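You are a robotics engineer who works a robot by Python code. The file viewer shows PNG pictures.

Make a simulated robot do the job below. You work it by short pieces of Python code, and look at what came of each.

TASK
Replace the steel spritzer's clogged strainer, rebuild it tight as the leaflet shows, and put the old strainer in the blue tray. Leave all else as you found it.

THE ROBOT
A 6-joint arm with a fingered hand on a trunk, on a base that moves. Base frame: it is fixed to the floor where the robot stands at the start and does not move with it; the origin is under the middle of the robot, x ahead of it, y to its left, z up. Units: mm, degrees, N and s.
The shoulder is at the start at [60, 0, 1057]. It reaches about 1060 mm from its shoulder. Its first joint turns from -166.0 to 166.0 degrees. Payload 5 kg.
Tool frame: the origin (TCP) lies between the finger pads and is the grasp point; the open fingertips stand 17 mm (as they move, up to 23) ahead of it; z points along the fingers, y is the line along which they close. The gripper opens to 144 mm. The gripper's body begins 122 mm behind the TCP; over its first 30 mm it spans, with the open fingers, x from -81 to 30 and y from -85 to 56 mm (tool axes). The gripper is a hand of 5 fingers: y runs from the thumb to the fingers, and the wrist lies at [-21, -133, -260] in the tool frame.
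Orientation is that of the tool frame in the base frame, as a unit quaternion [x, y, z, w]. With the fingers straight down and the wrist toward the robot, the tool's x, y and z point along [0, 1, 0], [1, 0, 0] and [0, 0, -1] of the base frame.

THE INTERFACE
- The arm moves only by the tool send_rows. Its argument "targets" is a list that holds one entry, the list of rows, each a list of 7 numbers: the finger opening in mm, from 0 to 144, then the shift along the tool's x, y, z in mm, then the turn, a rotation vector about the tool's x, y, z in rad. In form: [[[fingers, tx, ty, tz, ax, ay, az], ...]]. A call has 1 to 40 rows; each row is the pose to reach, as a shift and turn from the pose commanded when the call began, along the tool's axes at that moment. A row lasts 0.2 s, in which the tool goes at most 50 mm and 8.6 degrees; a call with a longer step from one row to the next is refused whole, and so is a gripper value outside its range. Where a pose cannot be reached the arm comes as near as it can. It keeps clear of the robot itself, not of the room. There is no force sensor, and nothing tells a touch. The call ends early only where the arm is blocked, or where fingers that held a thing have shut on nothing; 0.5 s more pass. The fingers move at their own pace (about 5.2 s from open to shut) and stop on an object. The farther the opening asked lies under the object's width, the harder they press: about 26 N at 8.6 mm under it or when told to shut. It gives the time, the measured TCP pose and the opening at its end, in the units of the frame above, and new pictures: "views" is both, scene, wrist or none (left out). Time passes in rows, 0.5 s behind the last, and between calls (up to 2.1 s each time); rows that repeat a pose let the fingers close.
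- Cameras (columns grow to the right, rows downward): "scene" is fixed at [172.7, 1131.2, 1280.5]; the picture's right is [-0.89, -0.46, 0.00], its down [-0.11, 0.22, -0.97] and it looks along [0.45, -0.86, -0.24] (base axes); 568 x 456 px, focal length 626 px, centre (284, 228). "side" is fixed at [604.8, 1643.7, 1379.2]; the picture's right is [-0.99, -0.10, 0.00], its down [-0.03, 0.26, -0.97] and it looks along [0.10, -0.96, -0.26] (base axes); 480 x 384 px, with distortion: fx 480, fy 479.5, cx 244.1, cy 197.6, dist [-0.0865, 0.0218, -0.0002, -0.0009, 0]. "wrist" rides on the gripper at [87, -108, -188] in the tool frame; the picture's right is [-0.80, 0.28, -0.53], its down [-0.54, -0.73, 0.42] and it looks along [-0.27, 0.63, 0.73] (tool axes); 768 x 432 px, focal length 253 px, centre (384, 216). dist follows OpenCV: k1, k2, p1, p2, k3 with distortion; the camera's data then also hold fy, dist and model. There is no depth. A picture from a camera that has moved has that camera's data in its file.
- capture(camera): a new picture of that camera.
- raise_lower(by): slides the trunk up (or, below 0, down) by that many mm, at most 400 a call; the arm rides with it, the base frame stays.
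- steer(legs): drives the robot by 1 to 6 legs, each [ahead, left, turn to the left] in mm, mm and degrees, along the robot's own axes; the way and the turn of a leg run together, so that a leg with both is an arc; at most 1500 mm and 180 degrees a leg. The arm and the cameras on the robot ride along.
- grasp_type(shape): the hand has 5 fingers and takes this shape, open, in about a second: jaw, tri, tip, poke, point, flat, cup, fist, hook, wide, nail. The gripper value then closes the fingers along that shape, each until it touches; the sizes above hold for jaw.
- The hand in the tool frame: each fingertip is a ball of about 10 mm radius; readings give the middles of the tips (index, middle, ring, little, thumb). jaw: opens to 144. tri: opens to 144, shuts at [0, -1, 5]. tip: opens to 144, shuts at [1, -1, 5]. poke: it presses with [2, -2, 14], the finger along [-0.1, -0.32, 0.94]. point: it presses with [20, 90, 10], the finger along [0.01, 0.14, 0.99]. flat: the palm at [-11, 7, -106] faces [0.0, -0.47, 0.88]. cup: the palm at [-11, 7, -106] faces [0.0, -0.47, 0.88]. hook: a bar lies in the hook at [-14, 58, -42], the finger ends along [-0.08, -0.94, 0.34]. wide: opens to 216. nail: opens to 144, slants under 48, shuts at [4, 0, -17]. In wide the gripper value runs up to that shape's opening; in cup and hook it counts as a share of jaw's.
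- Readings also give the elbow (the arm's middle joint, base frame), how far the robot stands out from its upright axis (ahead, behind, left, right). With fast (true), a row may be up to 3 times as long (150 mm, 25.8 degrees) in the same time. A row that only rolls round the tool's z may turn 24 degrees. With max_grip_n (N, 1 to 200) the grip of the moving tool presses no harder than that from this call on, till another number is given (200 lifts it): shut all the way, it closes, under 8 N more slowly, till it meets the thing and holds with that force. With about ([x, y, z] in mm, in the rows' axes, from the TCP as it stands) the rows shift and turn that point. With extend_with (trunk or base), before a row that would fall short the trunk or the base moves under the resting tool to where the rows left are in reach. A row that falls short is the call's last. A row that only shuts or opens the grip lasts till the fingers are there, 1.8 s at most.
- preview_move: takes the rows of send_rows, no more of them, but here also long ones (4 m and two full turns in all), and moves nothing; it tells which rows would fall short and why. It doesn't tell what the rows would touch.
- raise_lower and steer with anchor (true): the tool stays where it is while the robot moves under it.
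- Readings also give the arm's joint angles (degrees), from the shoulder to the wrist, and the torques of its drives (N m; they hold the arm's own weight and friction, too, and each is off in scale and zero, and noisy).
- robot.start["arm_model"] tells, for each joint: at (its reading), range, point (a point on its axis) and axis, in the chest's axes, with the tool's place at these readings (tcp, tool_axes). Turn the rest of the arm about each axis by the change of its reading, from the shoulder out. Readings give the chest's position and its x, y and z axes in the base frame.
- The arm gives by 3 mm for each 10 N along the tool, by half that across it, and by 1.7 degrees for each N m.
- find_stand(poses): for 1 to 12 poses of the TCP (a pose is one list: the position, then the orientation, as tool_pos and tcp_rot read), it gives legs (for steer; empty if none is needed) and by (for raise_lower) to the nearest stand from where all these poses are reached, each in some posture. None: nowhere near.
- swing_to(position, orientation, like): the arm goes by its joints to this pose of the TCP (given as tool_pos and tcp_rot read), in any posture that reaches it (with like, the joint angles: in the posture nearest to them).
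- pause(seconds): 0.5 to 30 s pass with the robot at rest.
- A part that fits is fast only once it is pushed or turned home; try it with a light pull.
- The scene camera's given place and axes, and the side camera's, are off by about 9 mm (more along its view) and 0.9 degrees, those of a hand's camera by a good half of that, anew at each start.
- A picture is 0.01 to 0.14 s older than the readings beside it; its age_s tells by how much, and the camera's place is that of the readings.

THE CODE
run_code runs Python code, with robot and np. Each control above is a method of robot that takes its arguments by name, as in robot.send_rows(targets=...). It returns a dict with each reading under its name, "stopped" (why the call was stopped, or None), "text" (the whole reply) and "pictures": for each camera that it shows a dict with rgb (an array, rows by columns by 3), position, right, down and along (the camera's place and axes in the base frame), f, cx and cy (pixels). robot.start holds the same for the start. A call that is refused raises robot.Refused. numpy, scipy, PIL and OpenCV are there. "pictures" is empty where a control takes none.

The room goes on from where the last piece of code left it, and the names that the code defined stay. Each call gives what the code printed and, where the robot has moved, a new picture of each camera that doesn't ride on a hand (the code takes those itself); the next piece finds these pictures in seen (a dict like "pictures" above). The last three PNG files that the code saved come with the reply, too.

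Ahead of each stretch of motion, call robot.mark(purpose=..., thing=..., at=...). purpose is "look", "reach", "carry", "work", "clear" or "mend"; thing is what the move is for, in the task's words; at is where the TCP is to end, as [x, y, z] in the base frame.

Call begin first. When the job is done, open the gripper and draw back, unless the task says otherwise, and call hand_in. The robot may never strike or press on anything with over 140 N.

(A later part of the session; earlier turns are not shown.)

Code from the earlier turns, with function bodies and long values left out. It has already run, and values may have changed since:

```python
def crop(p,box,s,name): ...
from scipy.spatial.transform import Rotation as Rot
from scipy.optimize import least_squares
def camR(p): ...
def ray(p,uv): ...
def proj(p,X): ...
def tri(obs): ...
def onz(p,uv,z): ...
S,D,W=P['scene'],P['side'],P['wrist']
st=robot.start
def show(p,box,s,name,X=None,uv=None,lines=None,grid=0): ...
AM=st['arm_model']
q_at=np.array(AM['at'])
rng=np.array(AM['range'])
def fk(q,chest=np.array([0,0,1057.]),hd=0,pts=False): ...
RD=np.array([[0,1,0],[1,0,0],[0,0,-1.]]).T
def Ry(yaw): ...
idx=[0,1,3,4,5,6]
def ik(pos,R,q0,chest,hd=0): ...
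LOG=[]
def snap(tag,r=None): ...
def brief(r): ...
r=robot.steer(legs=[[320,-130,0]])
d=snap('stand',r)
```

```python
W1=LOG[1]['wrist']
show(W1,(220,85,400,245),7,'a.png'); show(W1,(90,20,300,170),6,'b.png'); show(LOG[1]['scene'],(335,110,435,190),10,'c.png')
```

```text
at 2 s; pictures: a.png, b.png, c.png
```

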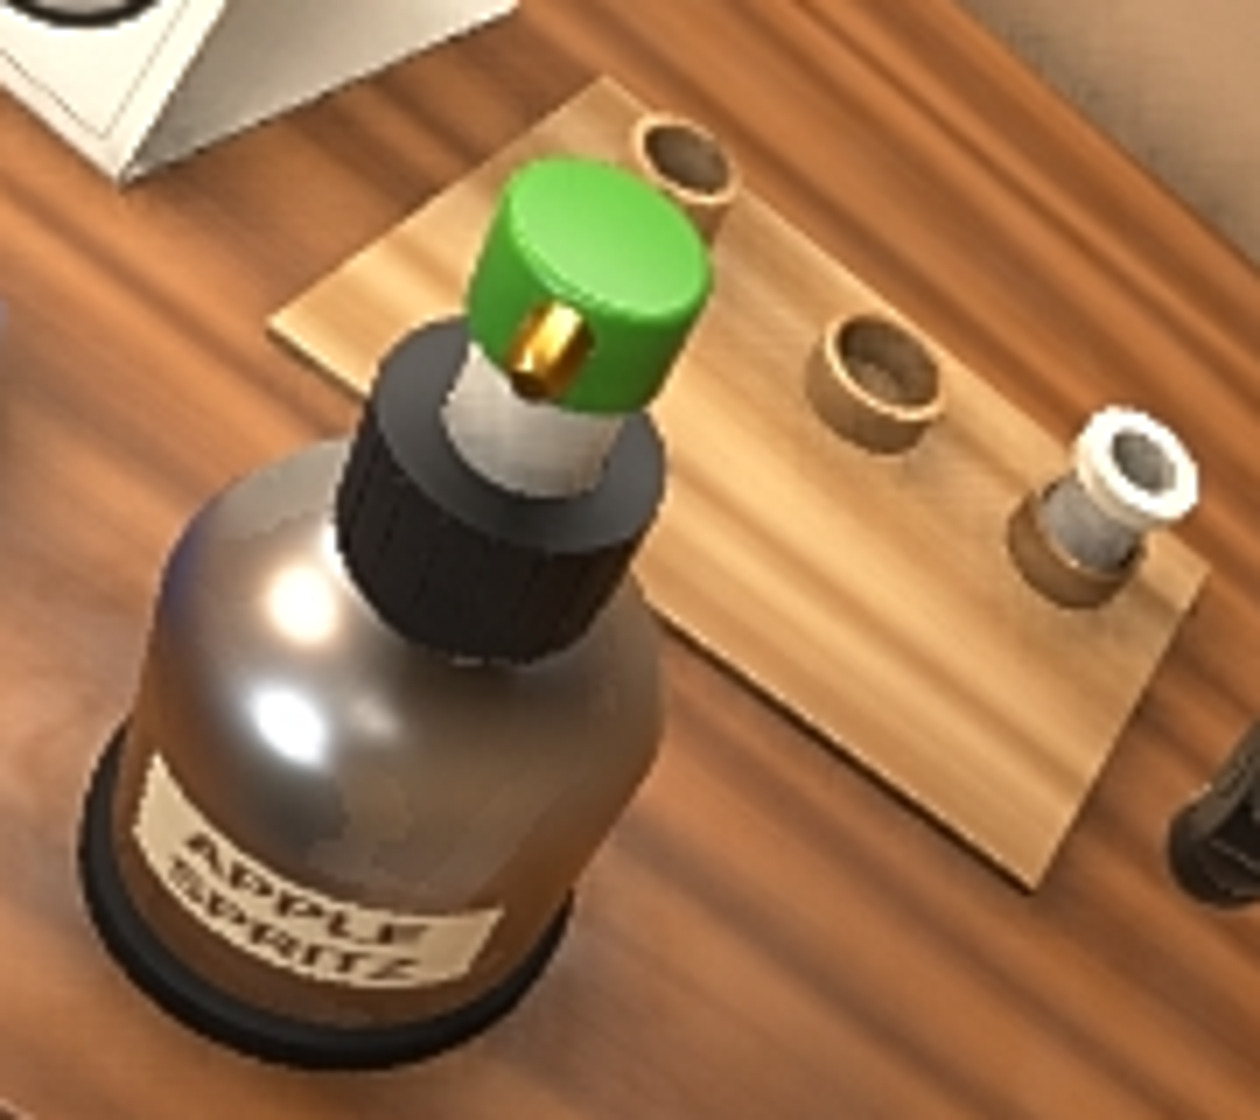

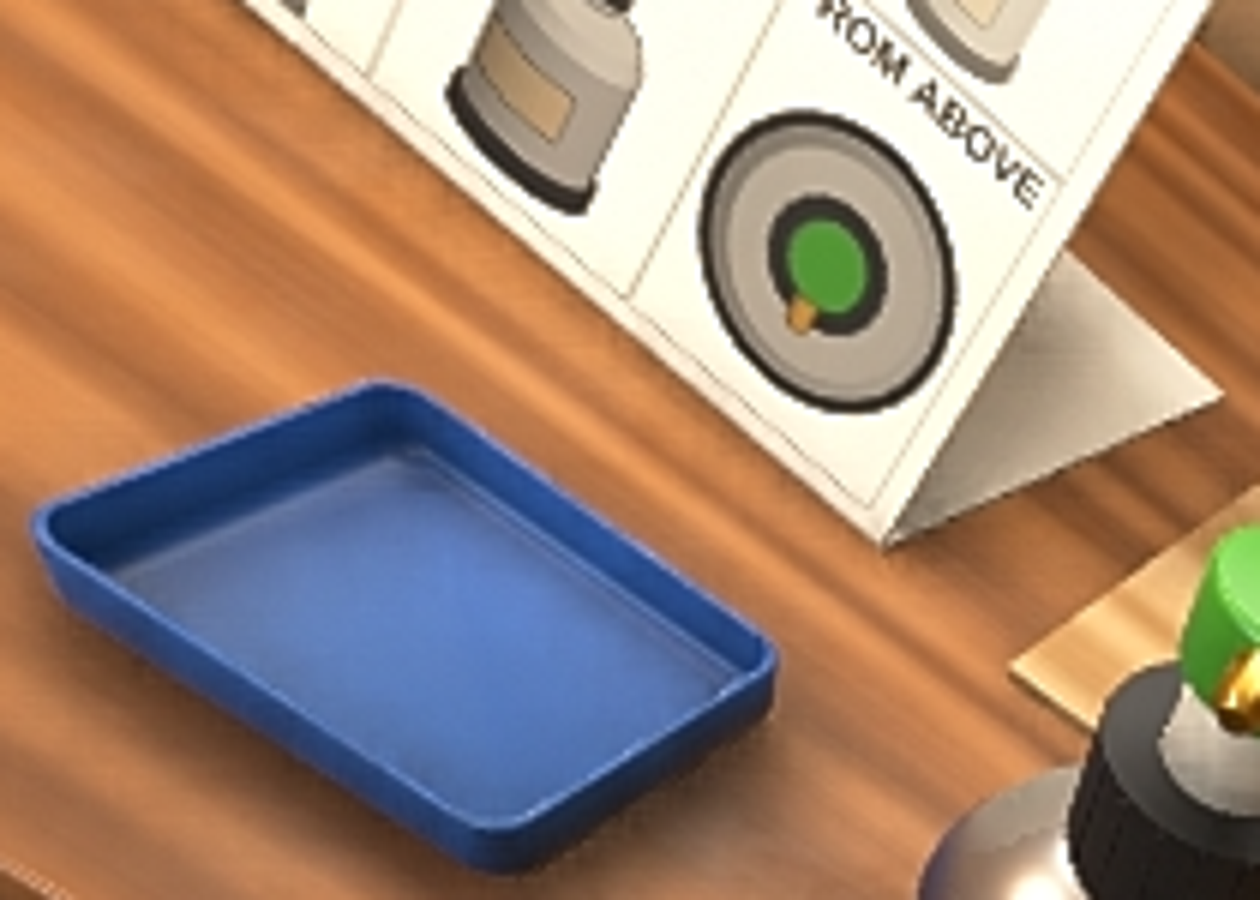

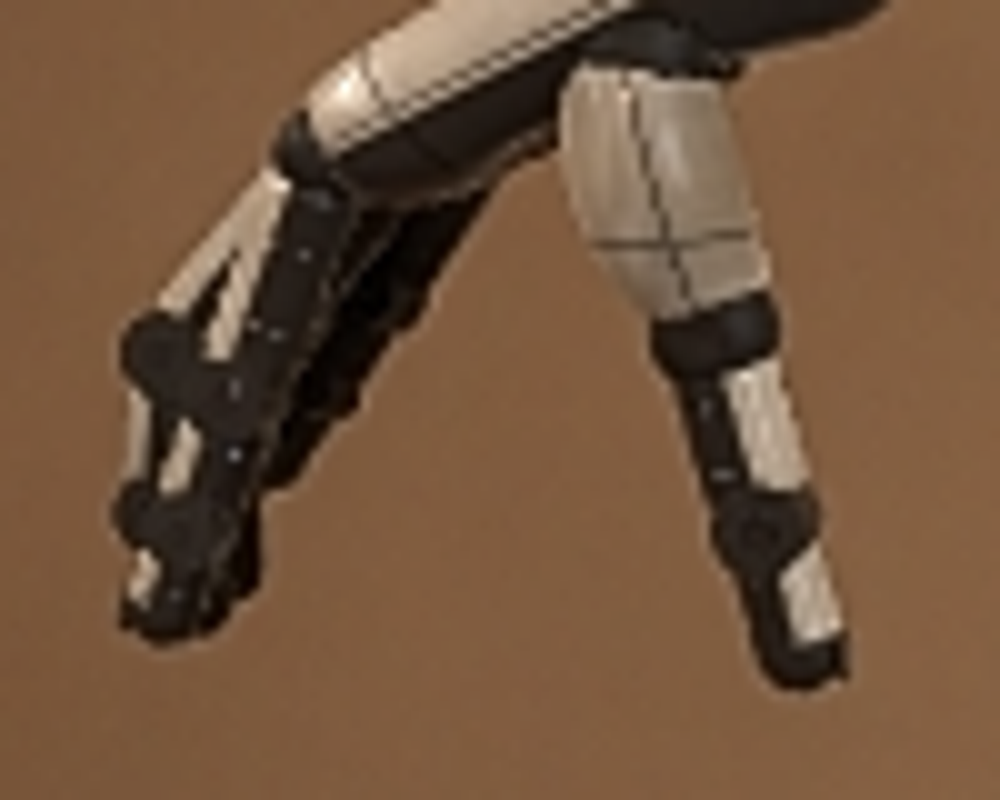

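```python
show(LOG[1]['scene'],(190,225,290,330),11,'a.png'); show(LOG[1]['scene'],(265,185,335,300),10,'b.png'); show(LOG[1]['side'],(160,130,300,255),9,'c.png')
```

```text
at 2 s; pictures: a.png, b.png, c.png
```

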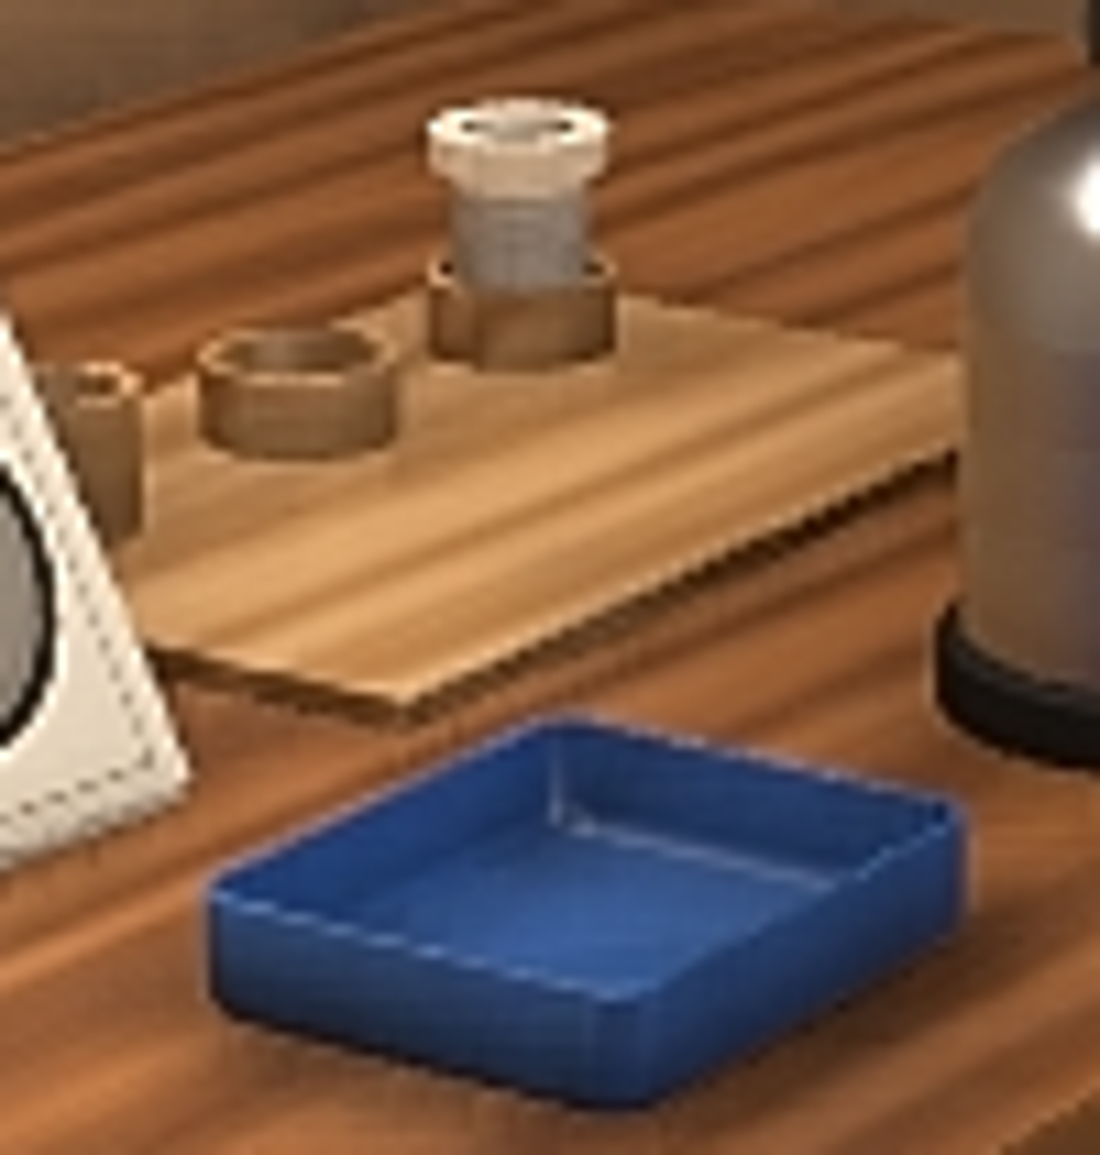

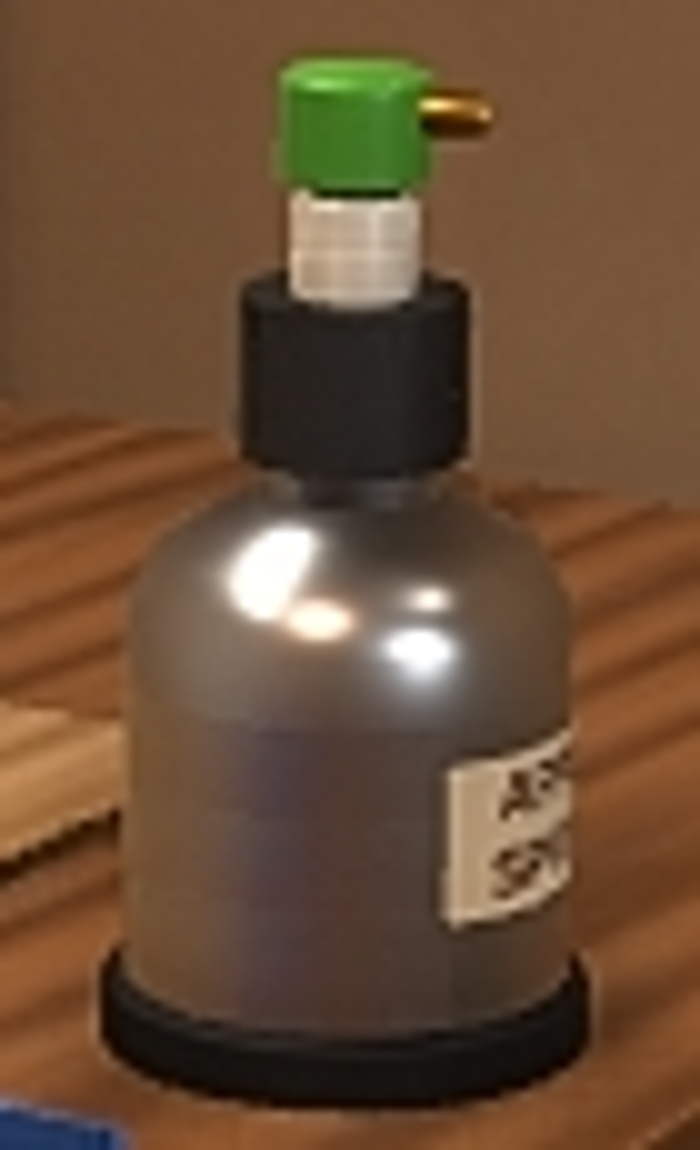

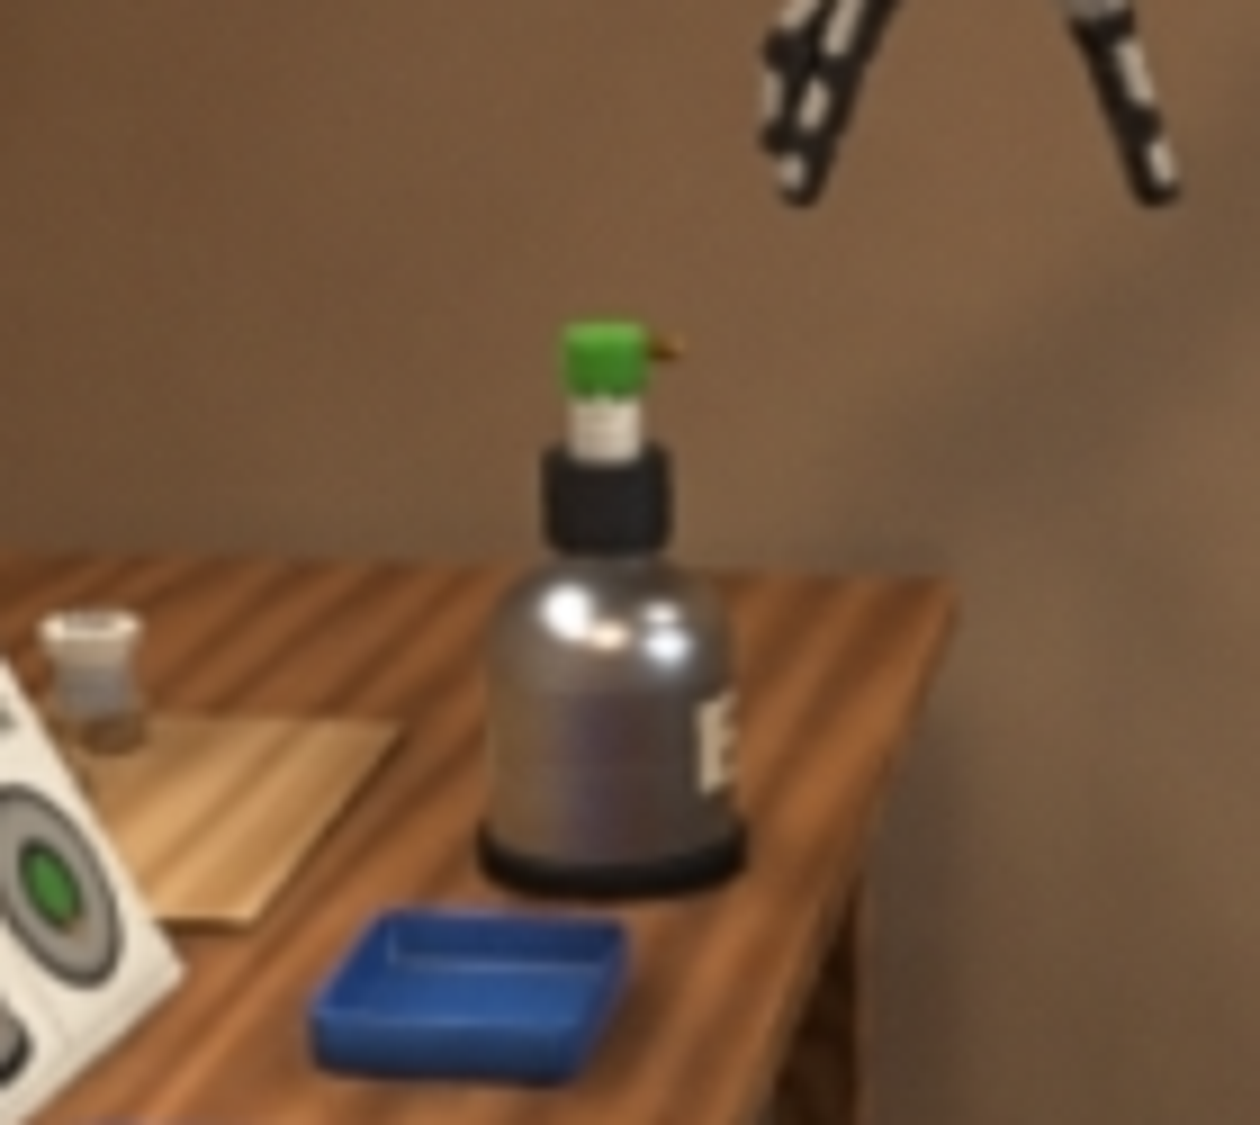

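```python
def cv(box,s,*p): return (box[0]+p[0]/s,box[1]+p[1]/s)
OBS=[] # (cam, logidx, name, uv, sigma)
def add(cam,li,box,s,dd,sg=0.5):
    for k,v in dd.items(): OBS.append((cam,li,k,cv(box,s,*v),sg))
add('wrist',0,(240,0),5,{'head':(949,434),'str':(993,610),'bNL':(595,524),'bNR':(950,823),'bFL':(701,411),'bFR':(1006,680),'leaf':(521,452),'s1':(764,451),'green':(511,291),'foot':(656,373),'labTL':(667,685),'labBL':(632,738)})
add('wrist',1,(220,85),7,{'head':(606,235),'str':(1142,461),'bNL':(266,324),'bNR':(1033,886),'bFL':(606,75),'bFR':(1210,570),'leaf':(116,180),'s1':(685,158),'s2':(884,364),'labTL':(157,752),'labBL':(134,831)},0.4)
add('wrist',1,(90,20),6,{'green':(827,265),'foot':(1225,393)},0.4)
add('scene',0,(190,225),11,{'str':(518,125),'s2':(298,352),'bNL':(403,702),'leaf':(191,777)},0.4)
add('scene',0,(265,185),10,{'head':(356,70),'labTL':(447,771),'labBL':(445,926)},0.4)
add('scene',0,(0,170),5,{'green':(897,537)})
add('side',0,(160,130),9,{'head':(604,328),'str':(91,624),'bNL':(252,918),'bNR':(403,723),'leaf':(186,970),'green':(48,886),'labTL':(699,708),'labBL':(702,795)})
KN=[] # known points
def ftw(r): return np.array(r['fingertips'])@Rot.from_quat(r['tcp_rot']).as_matrix().T+r['tool_pos']
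def addk(cam,li,box,s,dd,sg=0.8):
    for k,v in dd.items(): KN.append((cam,li,ftw(LOG[li]['r'])[k],cv(box,s,*v),sg))
addk('scene',0,(440,100),8,{4:(872,770),0:(210,719)})
addk('scene',1,(335,110),10,{4:(798,650),0:(167,605)})
addk('side',0,(310,100),10,{4:(604,573),0:(180,572)})
addk('side',1,(160,130),9,{4:(1153,185),0:(799,185)})
addk('wrist',0,(300,140),4,{0:(383,264),1:(451,312),2:(529,346)},1.2)
CAL={c:np.zeros(6) for c in ['scene','side','wrist']}
def corr(p,c):
    R=camR(p); u,_,vt=np.linalg.svd(R); R=u@vt
    q=dict(p); q['position']=np.array(p['position'])+R@c[:3]
    R2=R@Rot.from_rotvec(np.radians(c[3:])).as_matrix(); q['right'],q['down'],q['along']=R2.T; return q
PN={}
def cam(c,li=-1):
    if li<0: li+=len(LOG)
    p=corr(LOG[li][c],CAL[c])
    if c=='wrist' and li in PN: p=corr(p,PN[li])
    return p
PT={}
def BA(verbose=True):
    names=sorted({o[2] for o in OBS}); names=[n for n in names if sum(o[2]==n for o in OBS)>1]
    wl=sorted({o[1] for o in OBS if o[0]=='wrist'})
    X0=[tri([(cam(o[0],o[1]),o[3]) for o in OBS if o[2]==n])[0] for n in names]
    x0=np.r_[CAL['scene'],CAL['side'],CAL['wrist'],np.zeros(6*len(wl)),np.ravel(X0)]
    ob=[o for o in OBS if o[2] in names]
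    def un(x):
        C={'scene':x[:6],'side':x[6:12],'wrist':x[12:18]}; N={l:x[18+6*i:24+6*i] for i,l in enumerate(wl)}
        return C,N,dict(zip(names,x[18+6*len(wl):].reshape(-1,3)))
    def f(x):
        C,N,X=un(x); cc={}
        def g(c,l):
            if c!='wrist': l=0
            if (c,l) not in cc:
                p=corr(LOG[l][c],C[c]); cc[c,l]=corr(p,N[l]) if c=='wrist' and l in N else p
            return cc[c,l]
        res=[(proj(g(c,l),X[n])-uv)/sg for c,l,n,uv,sg in ob]+[(proj(g(c,l),Y)-uv)/sg for c,l,Y,uv,sg in KN]
        res+=[C['scene']/[5,5,8,.55,.55,.55],C['side']/[5,5,8,.55,.55,.55],C['wrist']/[3,3,4,.3,.3,.3]]+[N[l]/[.6,.6,.6,.08,.08,.08] for l in wl]
        zs=np.array([X[n][2] for n in ['bNL','bNR','bFL','bFR']]); res.append((zs-zs.mean())/.2)
        return np.concatenate(res)
    s=least_squares(f,x0,loss='soft_l1',f_scale=2); C,N,X=un(s.x); CAL.update(C);PN.update(N);PT.update(X)
    sd=np.sqrt(np.diag(np.linalg.inv(s.jac.T@s.jac))); Cs,_,Xs=un(sd)
    if verbose:
        for c in C: print(c,C[c],Cs[c])
        for n in names: print(n,X[n],Xs[n])
        rr=f(s.x)
        print('cost',s.cost,'big:',[(o[0],o[1],o[2] if isinstance(o[2],str) else 'tip',rr[2*i:2*i+2]*o[4]) for i,o in enumerate(ob+KN) if np.abs(rr[2*i:2*i+2]).max()>1.8])
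BA()
```

```text
scene [ 0.35  2.66  0.25  0.3  -0.57 -0.57] [4.32 4.23 4.04 0.16 0.16 0.2 ]
side [ 0.29  0.15  3.47 -0.1   0.26  0.46] [4.6  4.5  5.98 0.14 0.14 0.22]
wrist [ 2.22 -1.43  6.81  0.25 -0.05  0.19] [1.21 1.12 2.53 0.2  0.2  0.18]
bFL [1194.46 -114.44  757.98] [3.38 3.02 2.32]
bFR [1175.88 -414.99  757.99] [3.56 3.28 2.32]
bNL [ 993.99 -103.02  757.99] [2.18 2.47 2.31]
bNR [ 978.17 -401.79  757.98] [2.35 2.73 2.32]
foot [1206.79  -72.57  750.75] [7.32 3.52 5.46]
green [1051.8    10.58  811.12] [2.36 2.63 2.53]
head [ 849.66 -217.2   997.74] [1.48 1.69 1.59]
labBL [ 805.11 -183.56  794.74] [1.67 2.03 1.81]
labTL [ 805.37 -183.81  834.08] [1.59 1.93 1.71]
leaf [1010.04  -43.1   755.8 ] [2.27 2.57 2.45]
s1 [1139.7  -164.48  792.46] [6.63 2.9  5.03]
s2 [1129.46 -260.52  779.92] [2.8  2.77 2.72]
str [1124.35 -355.85  819.48] [2.71 2.86 2.54]
cost 12.257412035386569 big: []
at 2 s; pictures: none, as the robot has not moved
```

```python
def circ(x,y,z,r,n=48):
    t=np.linspace(0,2*np.pi,n+1); return np.stack([x+r*np.cos(t),y+r*np.sin(t),np.full(n+1,z)],1)
AX=PT['head'][:2].copy()
w=cam('wrist',1)
a=onz(w,cv((220,85),7,502,909),834.1)[:2]-AX; b=PT['labTL'][:2]-AX
print(np.degrees(np.arctan2(a[1],a[0]))%360,np.linalg.norm(a),np.degrees(np.arctan2(b[1],b[0])),np.linalg.norm(b))
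nz=tri([(w,cv((220,85),7,535,381)),(cam('scene',0),cv((265,185),10,486,117))]); print(nz,np.degrees(np.arctan2(*(nz[0][:2]-AX)[::-1])))
L=[circ(*AX,z,r) for z,r in [(997.7,17),(968,18.5),(943,16),(943,28),(900,28),(752,62),(767,62)]]
L+=[circ(*PT['str'],23.5),circ(*PT['s2'],25),circ(*PT['s1'],20)]
show(w,(220,85,400,245),7,'a.png',lines=L); show(cam('scene',0),(190,185,335,300),9,'b.png',lines=L)
for uv in [(35,520),(385,378),(778,660),(492,835)]: print(onz(w,cv((90,20),6,*uv),778))
print(tri([(cam('scene',0),(161.5,182.5)),(cam('side',0),(70+420/6,155+85/6))]))
```

```text
234.75710870983005 57.31635281203115 142.98875776305925 55.4596219507666
(array([ 817.81, -223.35,  988.7 ]), [array([-0.24,  0.58]), array([-0.21, -0.22])]) -169.05892786900816
[832.79  66.59 778.  ]
[933.1   62.49 778.  ]
[924.97 -64.77 778.  ]
[821.77 -57.56 778.  ]
(array([1159.57,  -69.81, 1015.12]), [array([-0.02,  0.3 ]), array([-0.  , -0.19])])
at 2 s; pictures: a.png, b.png
```

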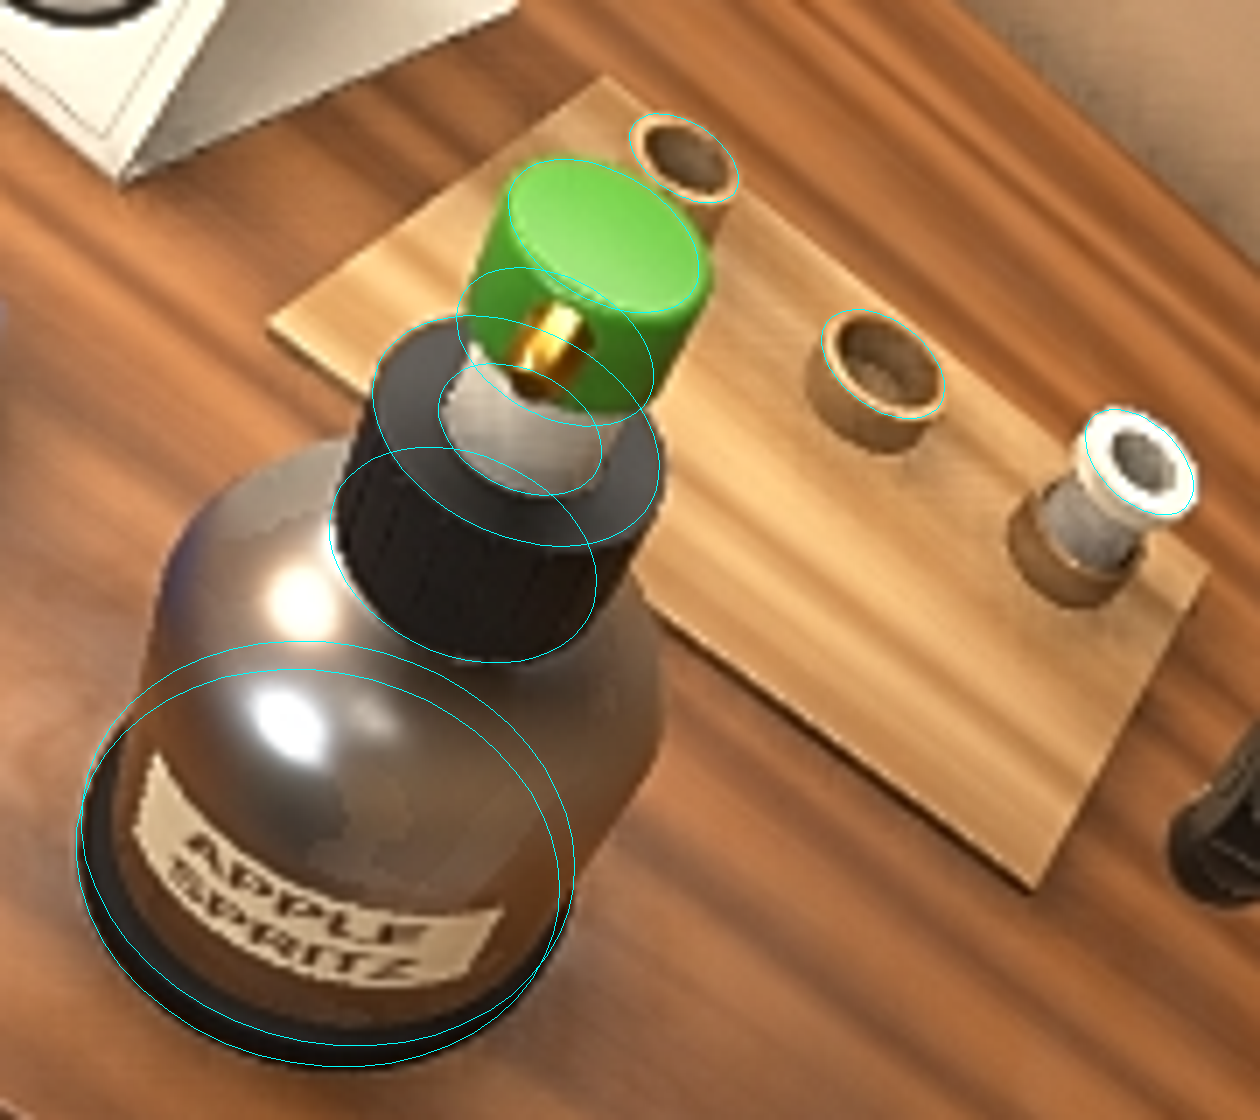

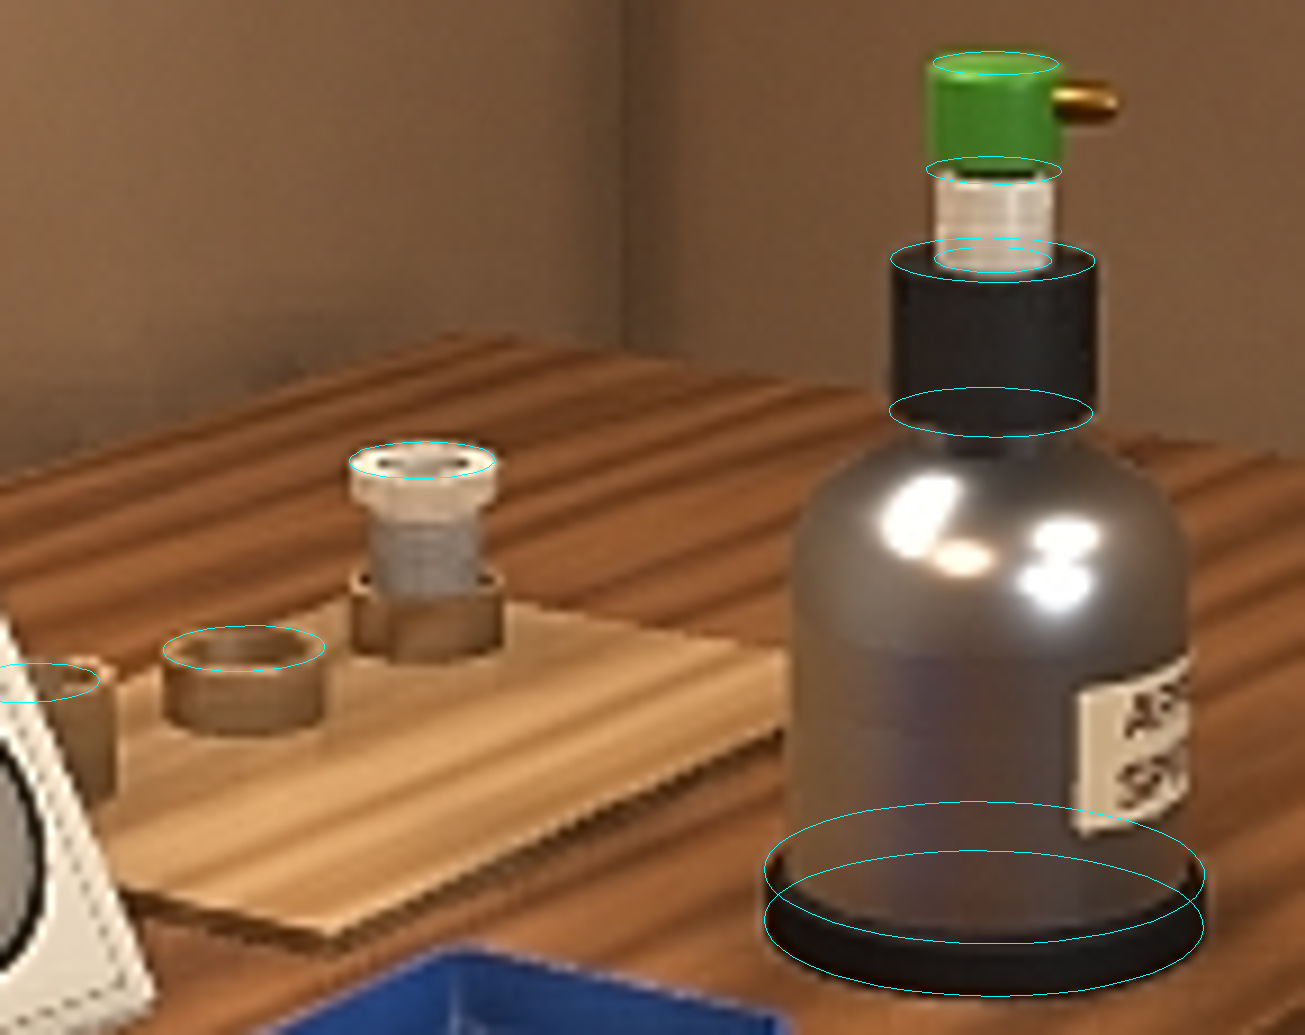

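```python
AX=np.array([849.3,-218.0])
robot.mark(purpose='reach',thing='spritzer head',at=[851,-215,995])
r=robot.grasp_type(shape='tri'); brief(r)
r=robot.raise_lower(by=-115,anchor=True); brief(r)
d=snap('low',r); print(d['wrist']['position'])
```

```text
stopped None
clock 3.2
tool_pos [693.8, -362.6, 1043.5]
tcp_rot [0.707, 0.708, -0.001, 0.0]
gripper_width 142.2
fingertips [[12.0, 81.9, 5.1], [-12.1, 81.7, 6.2], [-36.2, -10.1, -75.2], [-52.1, -13.0, -81.0], [-0.7, -83.2, 3.0]]
joint angles [54.4, -21.2, 0.0, 130.5, 20.6, 62.6, -89.5]
joint torques [0.8, -9.02, -0.41, -16.51, 2.05, 0.07, 0.11]
robot x, y, heading [324.3, -133.9, 0.3]
chest position [320.2, -131.6, 1058.0]
stopped None
clock 5.5
tool_pos [693.7, -362.1, 1043.8]
tcp_rot [0.706, 0.708, -0.001, 0.0]
gripper_width 142.2
fingertips [[12.0, 81.9, 5.1], [-12.1, 81.7, 6.2], [-35.5, -10.0, -79.7], [-51.4, -10.6, -87.6], [-0.7, -83.2, 3.0]]
joint angles [54.4, -23.2, 0.0, 116.2, 9.7, 79.1, -84.3]
joint torques [0.88, -8.46, -0.39, -16.51, 2.2, -0.15, 0.09]
robot x, y, heading [324.2, -133.9, 0.3]
chest position [320.0, -132.0, 943.7]
[ 584.1 -273.6 1230.9]
at 6 s; pictures: scene, side
```

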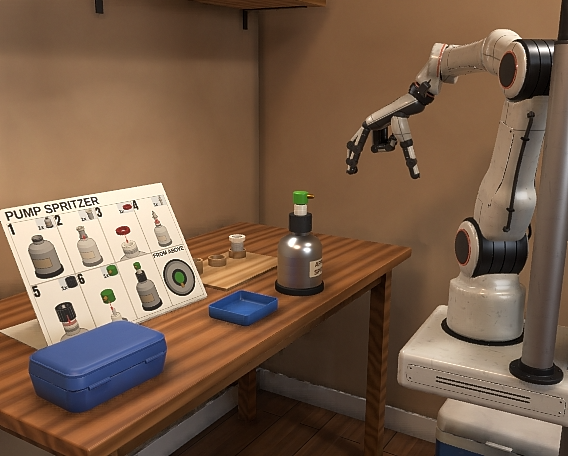

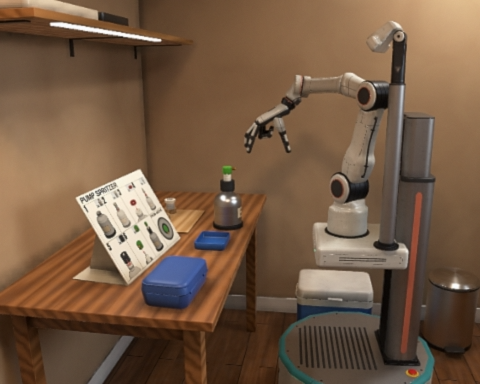

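```python
CMD={'p':np.array([693.6,-362.2,1043.5]),'R':Rot.from_quat([0.7064,0.7078,-0.0007,0]).as_matrix(),'yaw':0.1,'g':144.}
HIST=[]
def send(poses,**kw):
    # poses: list of (pos,yaw,grip) or (pos,yaw,grip,R)
    r=None
    for i in range(0,len(poses),40):
        ch=poses[i:i+40]; rows=[]
        for q in ch:
            R=q[3] if len(q)>3 else Ry(q[1])
            rows.append([float(q[2])]+list(map(float,CMD['R'].T@(np.array(q[0])-CMD['p'])))+list(map(float,Rot.from_matrix(CMD['R'].T@R).as_rotvec())))
        r=robot.send_rows(targets=[rows],**kw)
        CMD.update(p=np.array(q[0],float),R=R,yaw=q[1],g=q[2])
        e=np.array(r['tool_pos'])-CMD['p']; er=np.degrees(Rot.from_matrix(Rot.from_quat(r['tcp_rot']).as_matrix()@R.T).as_rotvec())
        HIST.append((dict(CMD),r))
        print('rows',len(rows),'t',r['clock'],'cmd',CMD['p'],round(CMD['yaw'],1),'err',e,er,'w',r['gripper_width'],'stop',r['stopped'])
        if r['stopped']: print(r['text']); break
    return r
def path(wps,g=None,v=40,w=8,rad=30,acc=14,vend=None,gwin=(0,1),start=None):
    # wps: (x,y,z,yaw[,speed limit of the leg]); corners rounded; returns poses
    s0=np.r_[CMD['p'],CMD['yaw']] if start is None else np.array(start[:4],float)
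    g0=CMD['g'] if start is None else start[4]
    Pn=[s0]+[np.array(a[:4],float) for a in wps]; V=[a[4] if len(a)>4 else v for a in wps]
    pts=[Pn[0]];vs=[V[0]]
    def line(a,b,vv):
        n=max(2,int(np.linalg.norm(b-a)*2)+1)
        for t in np.linspace(0,1,n)[1:]: pts.append(a+(b-a)*t);vs.append(vv)
    for i in range(1,len(Pn)):
        if i<len(Pn)-1:
            l1=np.linalg.norm((Pn[i]-Pn[i-1])[:3])+1e-6;l2=np.linalg.norm((Pn[i+1]-Pn[i])[:3])+1e-6
            rr=rad[i-1] if hasattr(rad,'__len__') else rad
            a=Pn[i]+(Pn[i-1]-Pn[i])*min(.5,rr/l1); b=Pn[i]+(Pn[i+1]-Pn[i])*min(.5,rr/l2)
            line(pts[-1],a,V[i-1])
            for t in np.linspace(0,1,60)[1:]: pts.append((1-t)**2*a+2*t*(1-t)*Pn[i]+t*t*b);vs.append(min(max(V[i-1],V[i]),28))
        else: line(pts[-1],Pn[i],V[i-1])
    pts=np.array(pts);vs=np.array(vs,float); dp=np.diff(pts,axis=0)
    ds=np.maximum(np.linalg.norm(dp[:,:3],axis=1),np.abs(dp[:,3])*v/w)+1e-9
    vs[0]=min(vs[0],3);vs[-1]=min(vs[-1],3)
    for i in range(1,len(vs)): vs[i]=min(vs[i],np.sqrt(vs[i-1]**2+2*acc*ds[i-1]))
    for i in range(len(vs)-2,-1,-1): vs[i]=min(vs[i],np.sqrt(vs[i+1]**2+2*acc*ds[i]))
    T=np.r_[0,np.cumsum(ds/((vs[1:]+vs[:-1])/2))]; n=int(np.ceil(T[-1])); out=[]
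    g=g0 if g is None else g
    for k in range(1,n+1):
        q=np.array([np.interp(T[-1]*k/n,T,pts[:,j]) for j in range(4)])
        out.append((q[:3],q[3],g if k/n>=gwin[0] else g0))
    return out
def hold(n,g=None): return [(CMD['p'].copy(),CMD['yaw'],CMD['g'] if g is None else g,CMD['R'].copy())]*n
r=send(path([(AX[0],AX[1],1032,-50)],g=62,v=22)); brief(r)
d=snap('overhead',r); print(d['wrist']['position'], (d['wrist']['position']-CMD['p'])@CMD['R'])
L=[circ(*AX,z,r) for z,r in [(997.7,17),(971.5,18.5),(943,16),(943,28),(900,28),(752,62),(767,62)]]
L+=[circ(*PT['str'],23.5),circ(*PT['s2'],25),circ(*PT['s1'],20)]
show(cam('wrist'),(0,0,768,432),2,'a.png',X=ftw(r),lines=L); show(cam('scene'),(255,130,355,240),10,'b.png',X=ftw(r))
```

```text
rows 11 t 6.4 cmd [ 849.3 -218.  1032. ] -50.0 err [-142.2 -131.3    9.8] [ 0.11  0.04 45.87] w 94.6 stop None
stopped None
clock 6.4
tool_pos [707.1, -349.3, 1041.8]
tcp_rot [0.732, 0.681, 0.0, -0.001]
gripper_width 94.6
fingertips [[12.8, 54.2, 5.6], [-12.7, 58.5, 5.7], [-35.5, -10.0, -79.7], [-51.4, -10.6, -87.6], [-0.3, -58.5, 3.9]]
joint angles [49.8, -24.7, 0.0, 117.4, 8.2, 74.1, -74.1]
joint torques [1.5, -9.05, -0.41, -16.83, 1.91, -0.43, 0.16]
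robot x, y, heading [324.3, -133.9, 0.3]
chest position [320.0, -131.9, 943.6]
[ 605.1 -253.5 1231.1] [-209.89 -129.77 -199.1 ]
at 7 s; pictures: scene, side, a.png, b.png
```

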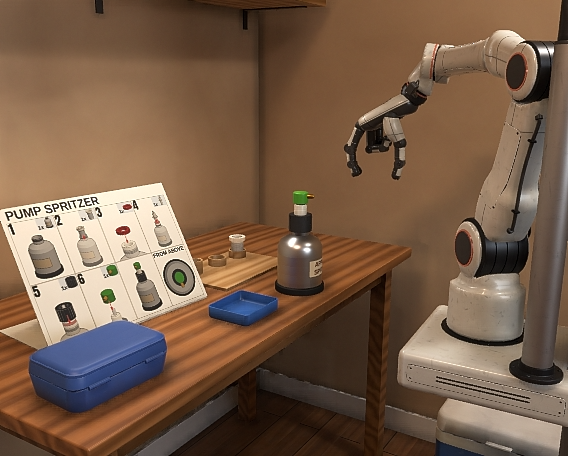

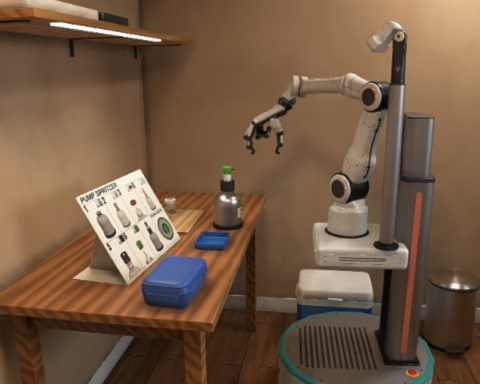

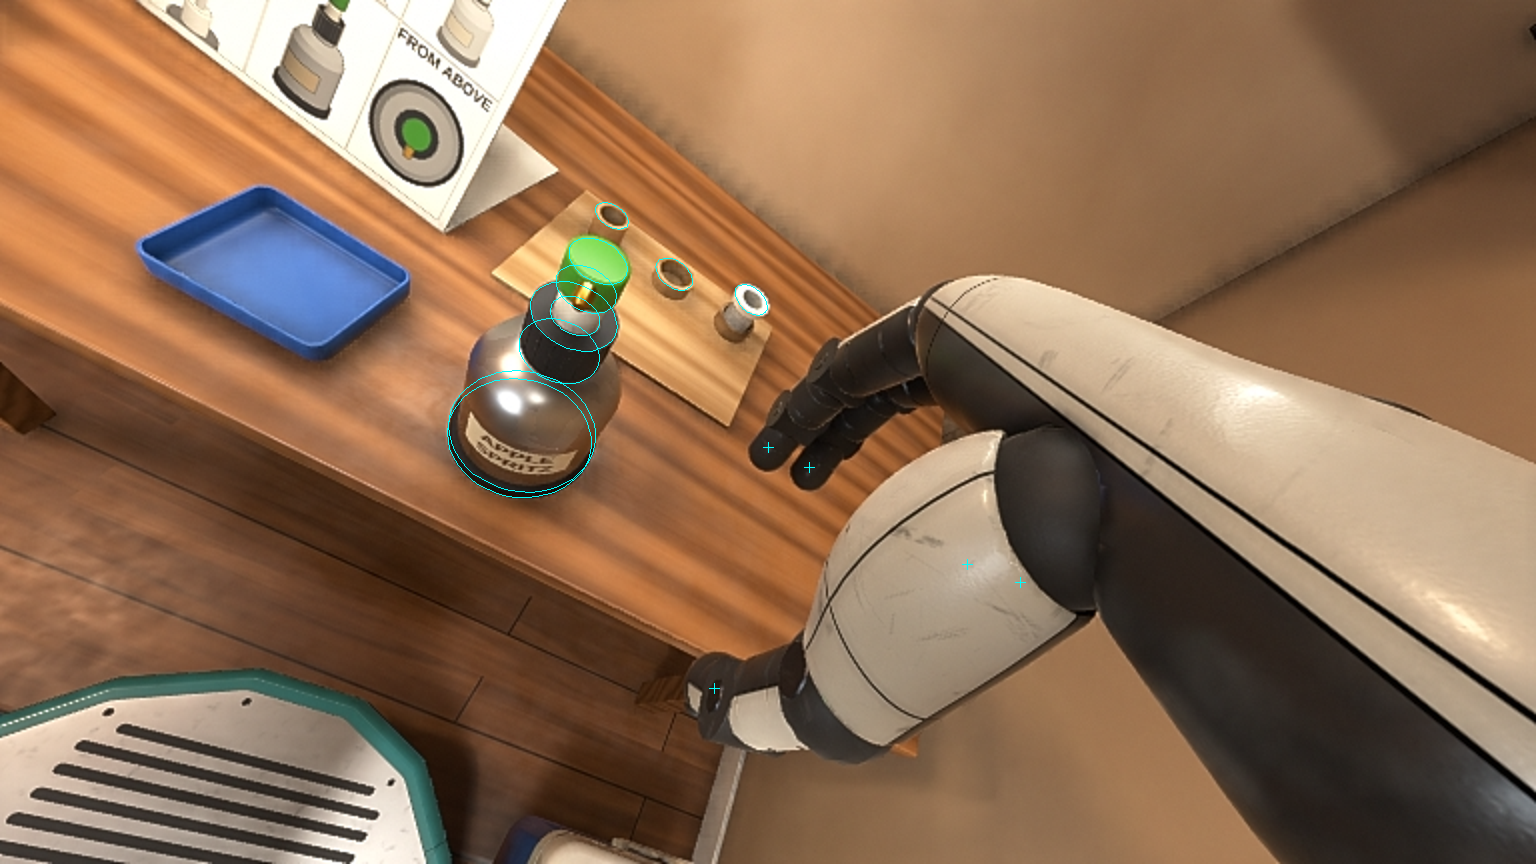

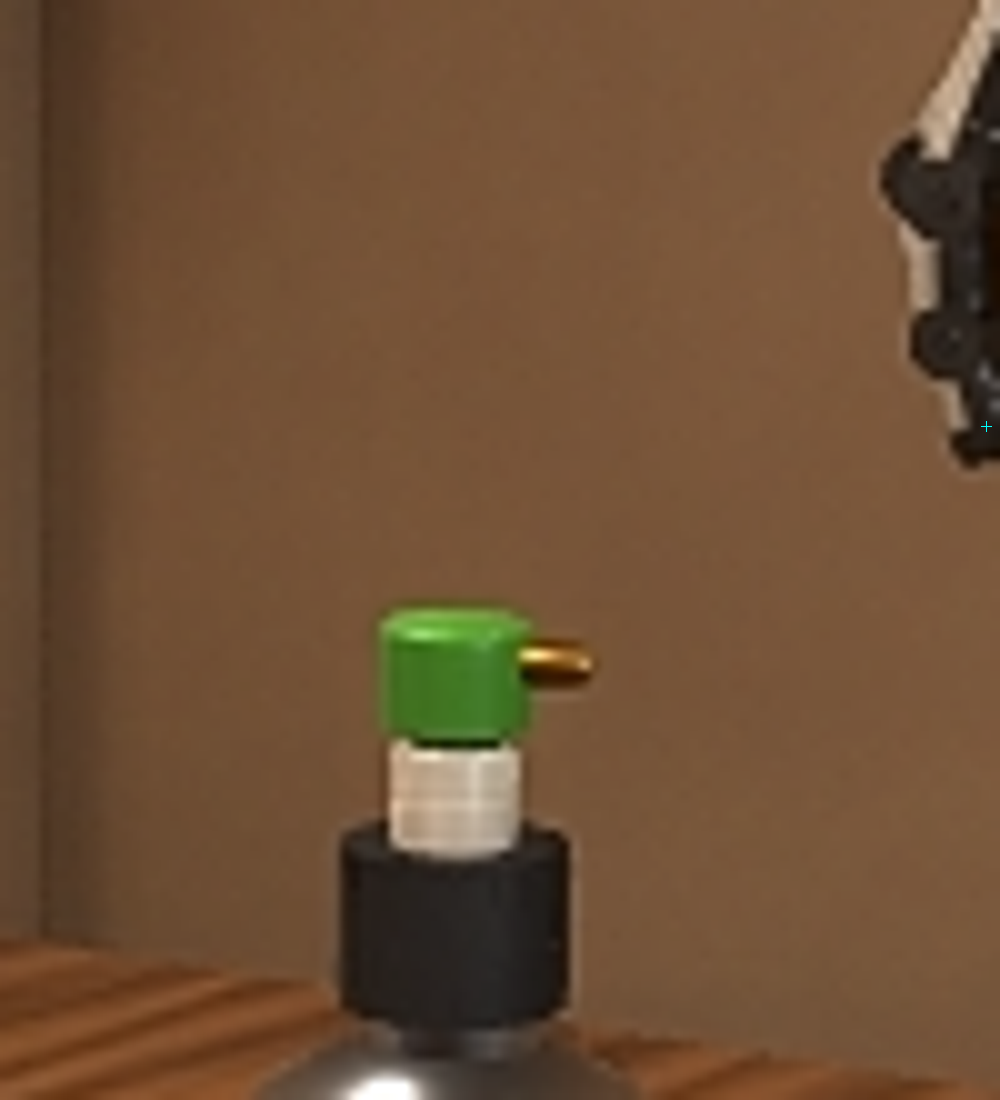

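```python
print(r['text']); print(r.keys())
```

```text
clock: 6.4
tool_pos: [707.1, -349.3, 1041.8]
tcp_rot: [0.732, 0.681, 0.0, -0.001]
gripper_width: 94.6
shape: tri
fingertips: [[12.8, 54.2, 5.6], [-12.7, 58.5, 5.7], [-35.5, -10.0, -79.7], [-51.4, -10.6, -87.6], [-0.3, -58.5, 3.9]]
joint angles: [49.8, -24.7, 0.0, 117.4, 8.2, 74.1, -74.1]
joint torques: [1.5, -9.05, -0.41, -16.83, 1.91, -0.43, 0.16]
elbow: [310.3, -49.6, 1285.2]
out of reach, approached as far as the arm can: row 2 (row 2: the arm would meet the robot's body; short by 11.0 mm and 3.0 degrees)
joints allow a turn about the tool's z of: [0.0, -80.0]
trunk travel left (down, up): [-351.0, 239.0]
robot x, y, heading: [324.3, -133.9, 0.3]
stands out: [487.0, 319.0, 319.0, 319.0]
chest position: [320.0, -131.9, 943.6]
chest axes: [[1.0, 0.0015, 0.0], [-0.0015, 1.0, 0.0], [0.0, 0.0, 1.0]]
dict_keys(['stopped', 'text', 'clock', 'tool_pos', 'tcp_rot', 'gripper_width', 'shape', 'fingertips', 'joint angles', 'joint torques', 'elbow', 'out of reach, approached as far as the arm can', "joints allow a turn about the tool's z of", 'trunk travel left (down, up)', 'robot x, y, heading', 'stands out', 'chest position', 'chest axes', 'pictures'])
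at 7 s; pictures: none, as the robot has not moved
```

```python
def resync(r):
    R=Rot.from_quat(r['tcp_rot']).as_matrix(); y=np.degrees(np.arctan2(R[1,1],R[0,1])); y+=360*round((CMD['yaw']-y)/360)
    CMD.update(p=np.array(r['tool_pos'],float),R=R,yaw=y)
resync(r); print(CMD)
def mkrows(ch):
    return [[float(q[2])]+list(map(float,CMD['R'].T@(np.array(q[0])-CMD['p'])))+list(map(float,Rot.from_matrix(CMD['R'].T@(q[3] if len(q)>3 else Ry(q[1]))).as_rotvec())) for q in ch]
def prev(ps):
    x=robot.preview_move(targets=[mkrows(ps[:40])]); return x
ps=path([(770,-305,1040,-10),(AX[0],AX[1],1032,-50)],g=62,v=30)
x=prev(ps); print(len(ps),x)
```

```text
{'p': array([ 707.1, -349.3, 1041.8]), 'R': array([[ 0.07,  1.  , -0.  ],
       [ 1.  , -0.07,  0.  ],
       [ 0.  , -0.  , -1.  ]]), 'yaw': np.float64(-4.134149263449383), 'g': 62}
10 {'stopped': None, 'text': "would fall short: row 1, 2, 3, 4, 5, 6, 7, 8, 9, 10 (row 1: the arm would meet the robot's body; short by 6.0 mm and 0.0 degrees; another posture of the arm reaches the last pose; with extend_with the robot looks for a place from which the rows are in reach)\nfingertips at the last pose, as now bent (base frame): [[886.0, -242.0, 1027.0], [867.0, -258.0, 1027.0], [817.0, -233.0, 1112.0], [804.0, -242.0, 1120.0], [821.0, -183.0, 1029.0]]", 'would fall short': "row 1, 2, 3, 4, 5, 6, 7, 8, 9, 10 (row 1: the arm would meet the robot's body; short by 6.0 mm and 0.0 degrees; another posture of the arm reaches the last pose; with extend_with the robot looks for a place from which the rows are in reach)", 'fingertips at the last pose, as now bent (base frame)': [[886.0, -242.0, 1027.0], [867.0, -258.0, 1027.0], [817.0, -233.0, 1112.0], [804.0, -242.0, 1120.0], [821.0, -183.0, 1029.0]], 'pictures': {}}
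at 7 s; pictures: scene, side
```

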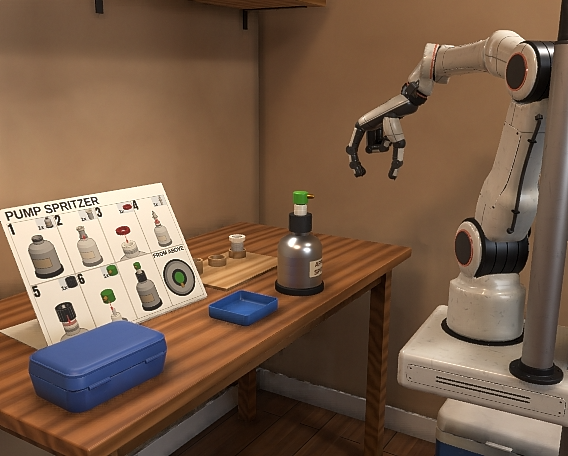

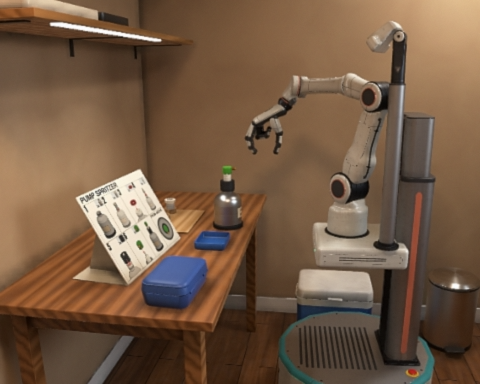

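```python
for wp in [(800,-335,1040,-5),(790,-310,1040,-4),(820,-345,1040,-8)]:
    ps=path([wp,(AX[0],AX[1],1032,-50)],g=62,v=30,rad=60)
    x=prev(ps); print(wp,len(ps),x['text'][:300])
```

```text
(800, -335, 1040, -5) 11 every row is in reach
fingertips at the last pose, as now bent (base frame): [[886.0, -242.0, 1027.0], [867.0, -258.0, 1027.0], [817.0, -233.0, 1112.0], [804.0, -242.0, 1120.0], [821.0, -183.0, 1029.0]]
(790, -310, 1040, -4) 11 every row is in reach
fingertips at the last pose, as now bent (base frame): [[886.0, -242.0, 1027.0], [867.0, -258.0, 1027.0], [817.0, -233.0, 1112.0], [804.0, -242.0, 1120.0], [821.0, -183.0, 1029.0]]
(820, -345, 1040, -8) 11 every row is in reach
fingertips at the last pose, as now bent (base frame): [[886.0, -242.0, 1027.0], [867.0, -258.0, 1027.0], [817.0, -233.0, 1112.0], [804.0, -242.0, 1120.0], [821.0, -183.0, 1029.0]]
at 7 s; pictures: scene, side
```

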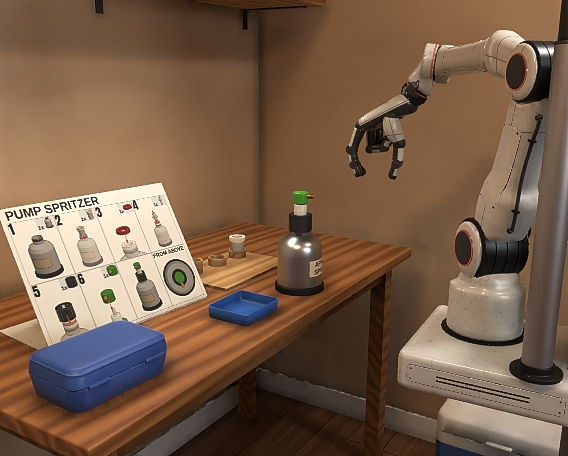

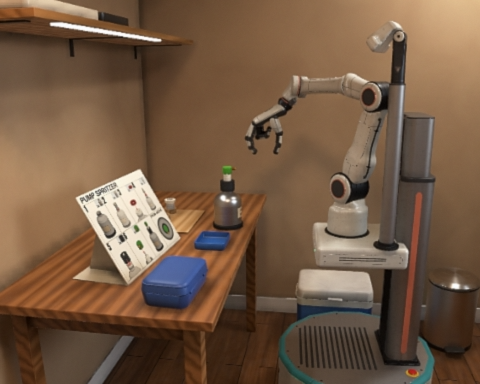

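```python
def send(poses,**kw):
    r=None
    for i in range(0,len(poses),40):
        ch=poses[i:i+40]; x=prev(ch)
        if 'would fall short' in x: raise RuntimeError(x['text'])
        r=robot.send_rows(targets=[mkrows(ch)],**kw); q=ch[-1]; R=q[3] if len(q)>3 else Ry(q[1])
        CMD.update(p=np.array(q[0],float),R=R,yaw=q[1],g=q[2])
        e=np.array(r['tool_pos'])-CMD['p']; er=np.degrees(Rot.from_matrix(Rot.from_quat(r['tcp_rot']).as_matrix()@R.T).as_rotvec())
        HIST.append((dict(CMD),r))
        print('rows',len(ch),'t',r['clock'],'cmd',CMD['p'],round(CMD['yaw'],1),'err',e,er,'w',r['gripper_width'],'stop',r['stopped'])
        print('   tips',[r['fingertips'][k] for k in (0,1,4)],'tq',r['joint torques'],'chest',r['chest position'])
        extra=[k for k in r if k not in robot.start]
        for k in extra: print('   !!',k,r[k])
        if r['stopped'] or any('out of reach' in k for k in extra) or np.linalg.norm(e)>15:
            raise RuntimeError(r['text'])
    return r
r=send(path([(790,-310,1040,-4),(AX[0],AX[1],1032,-50)],g=62,v=30,rad=60))
d=snap('overhead',r); print(len(LOG)-1,d['wrist']['position'], (d['wrist']['position']-CMD['p'])@CMD['R'])
show(cam('wrist'),(0,0,768,432),2,'a.png',X=ftw(r),lines=L); show(cam('scene'),(255,130,355,240),10,'b.png',X=ftw(r))
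```

```text
rows 11 t 10.2 cmd [ 849.3 -218.  1032. ] -50.0 err [2.1 0.8 1.2] [ 0.23 -0.28 -0.23] w 63.3 stop None
   tips [[11.9, 41.3, 4.5], [-13.0, 40.6, 5.2], [0.3, -42.6, 4.7]] tq [1.36, -13.01, -0.48, -17.54, -1.72, -1.47, 0.17] chest [320.4, -131.7, 943.6]
   !! joints allow a turn about the tool's z of [90.0, -150.0]
4 [ 848.2  -77.8 1222. ] [  89.28 -108.11 -190.  ]
at 10 s; pictures: scene, side, a.png, b.png
```

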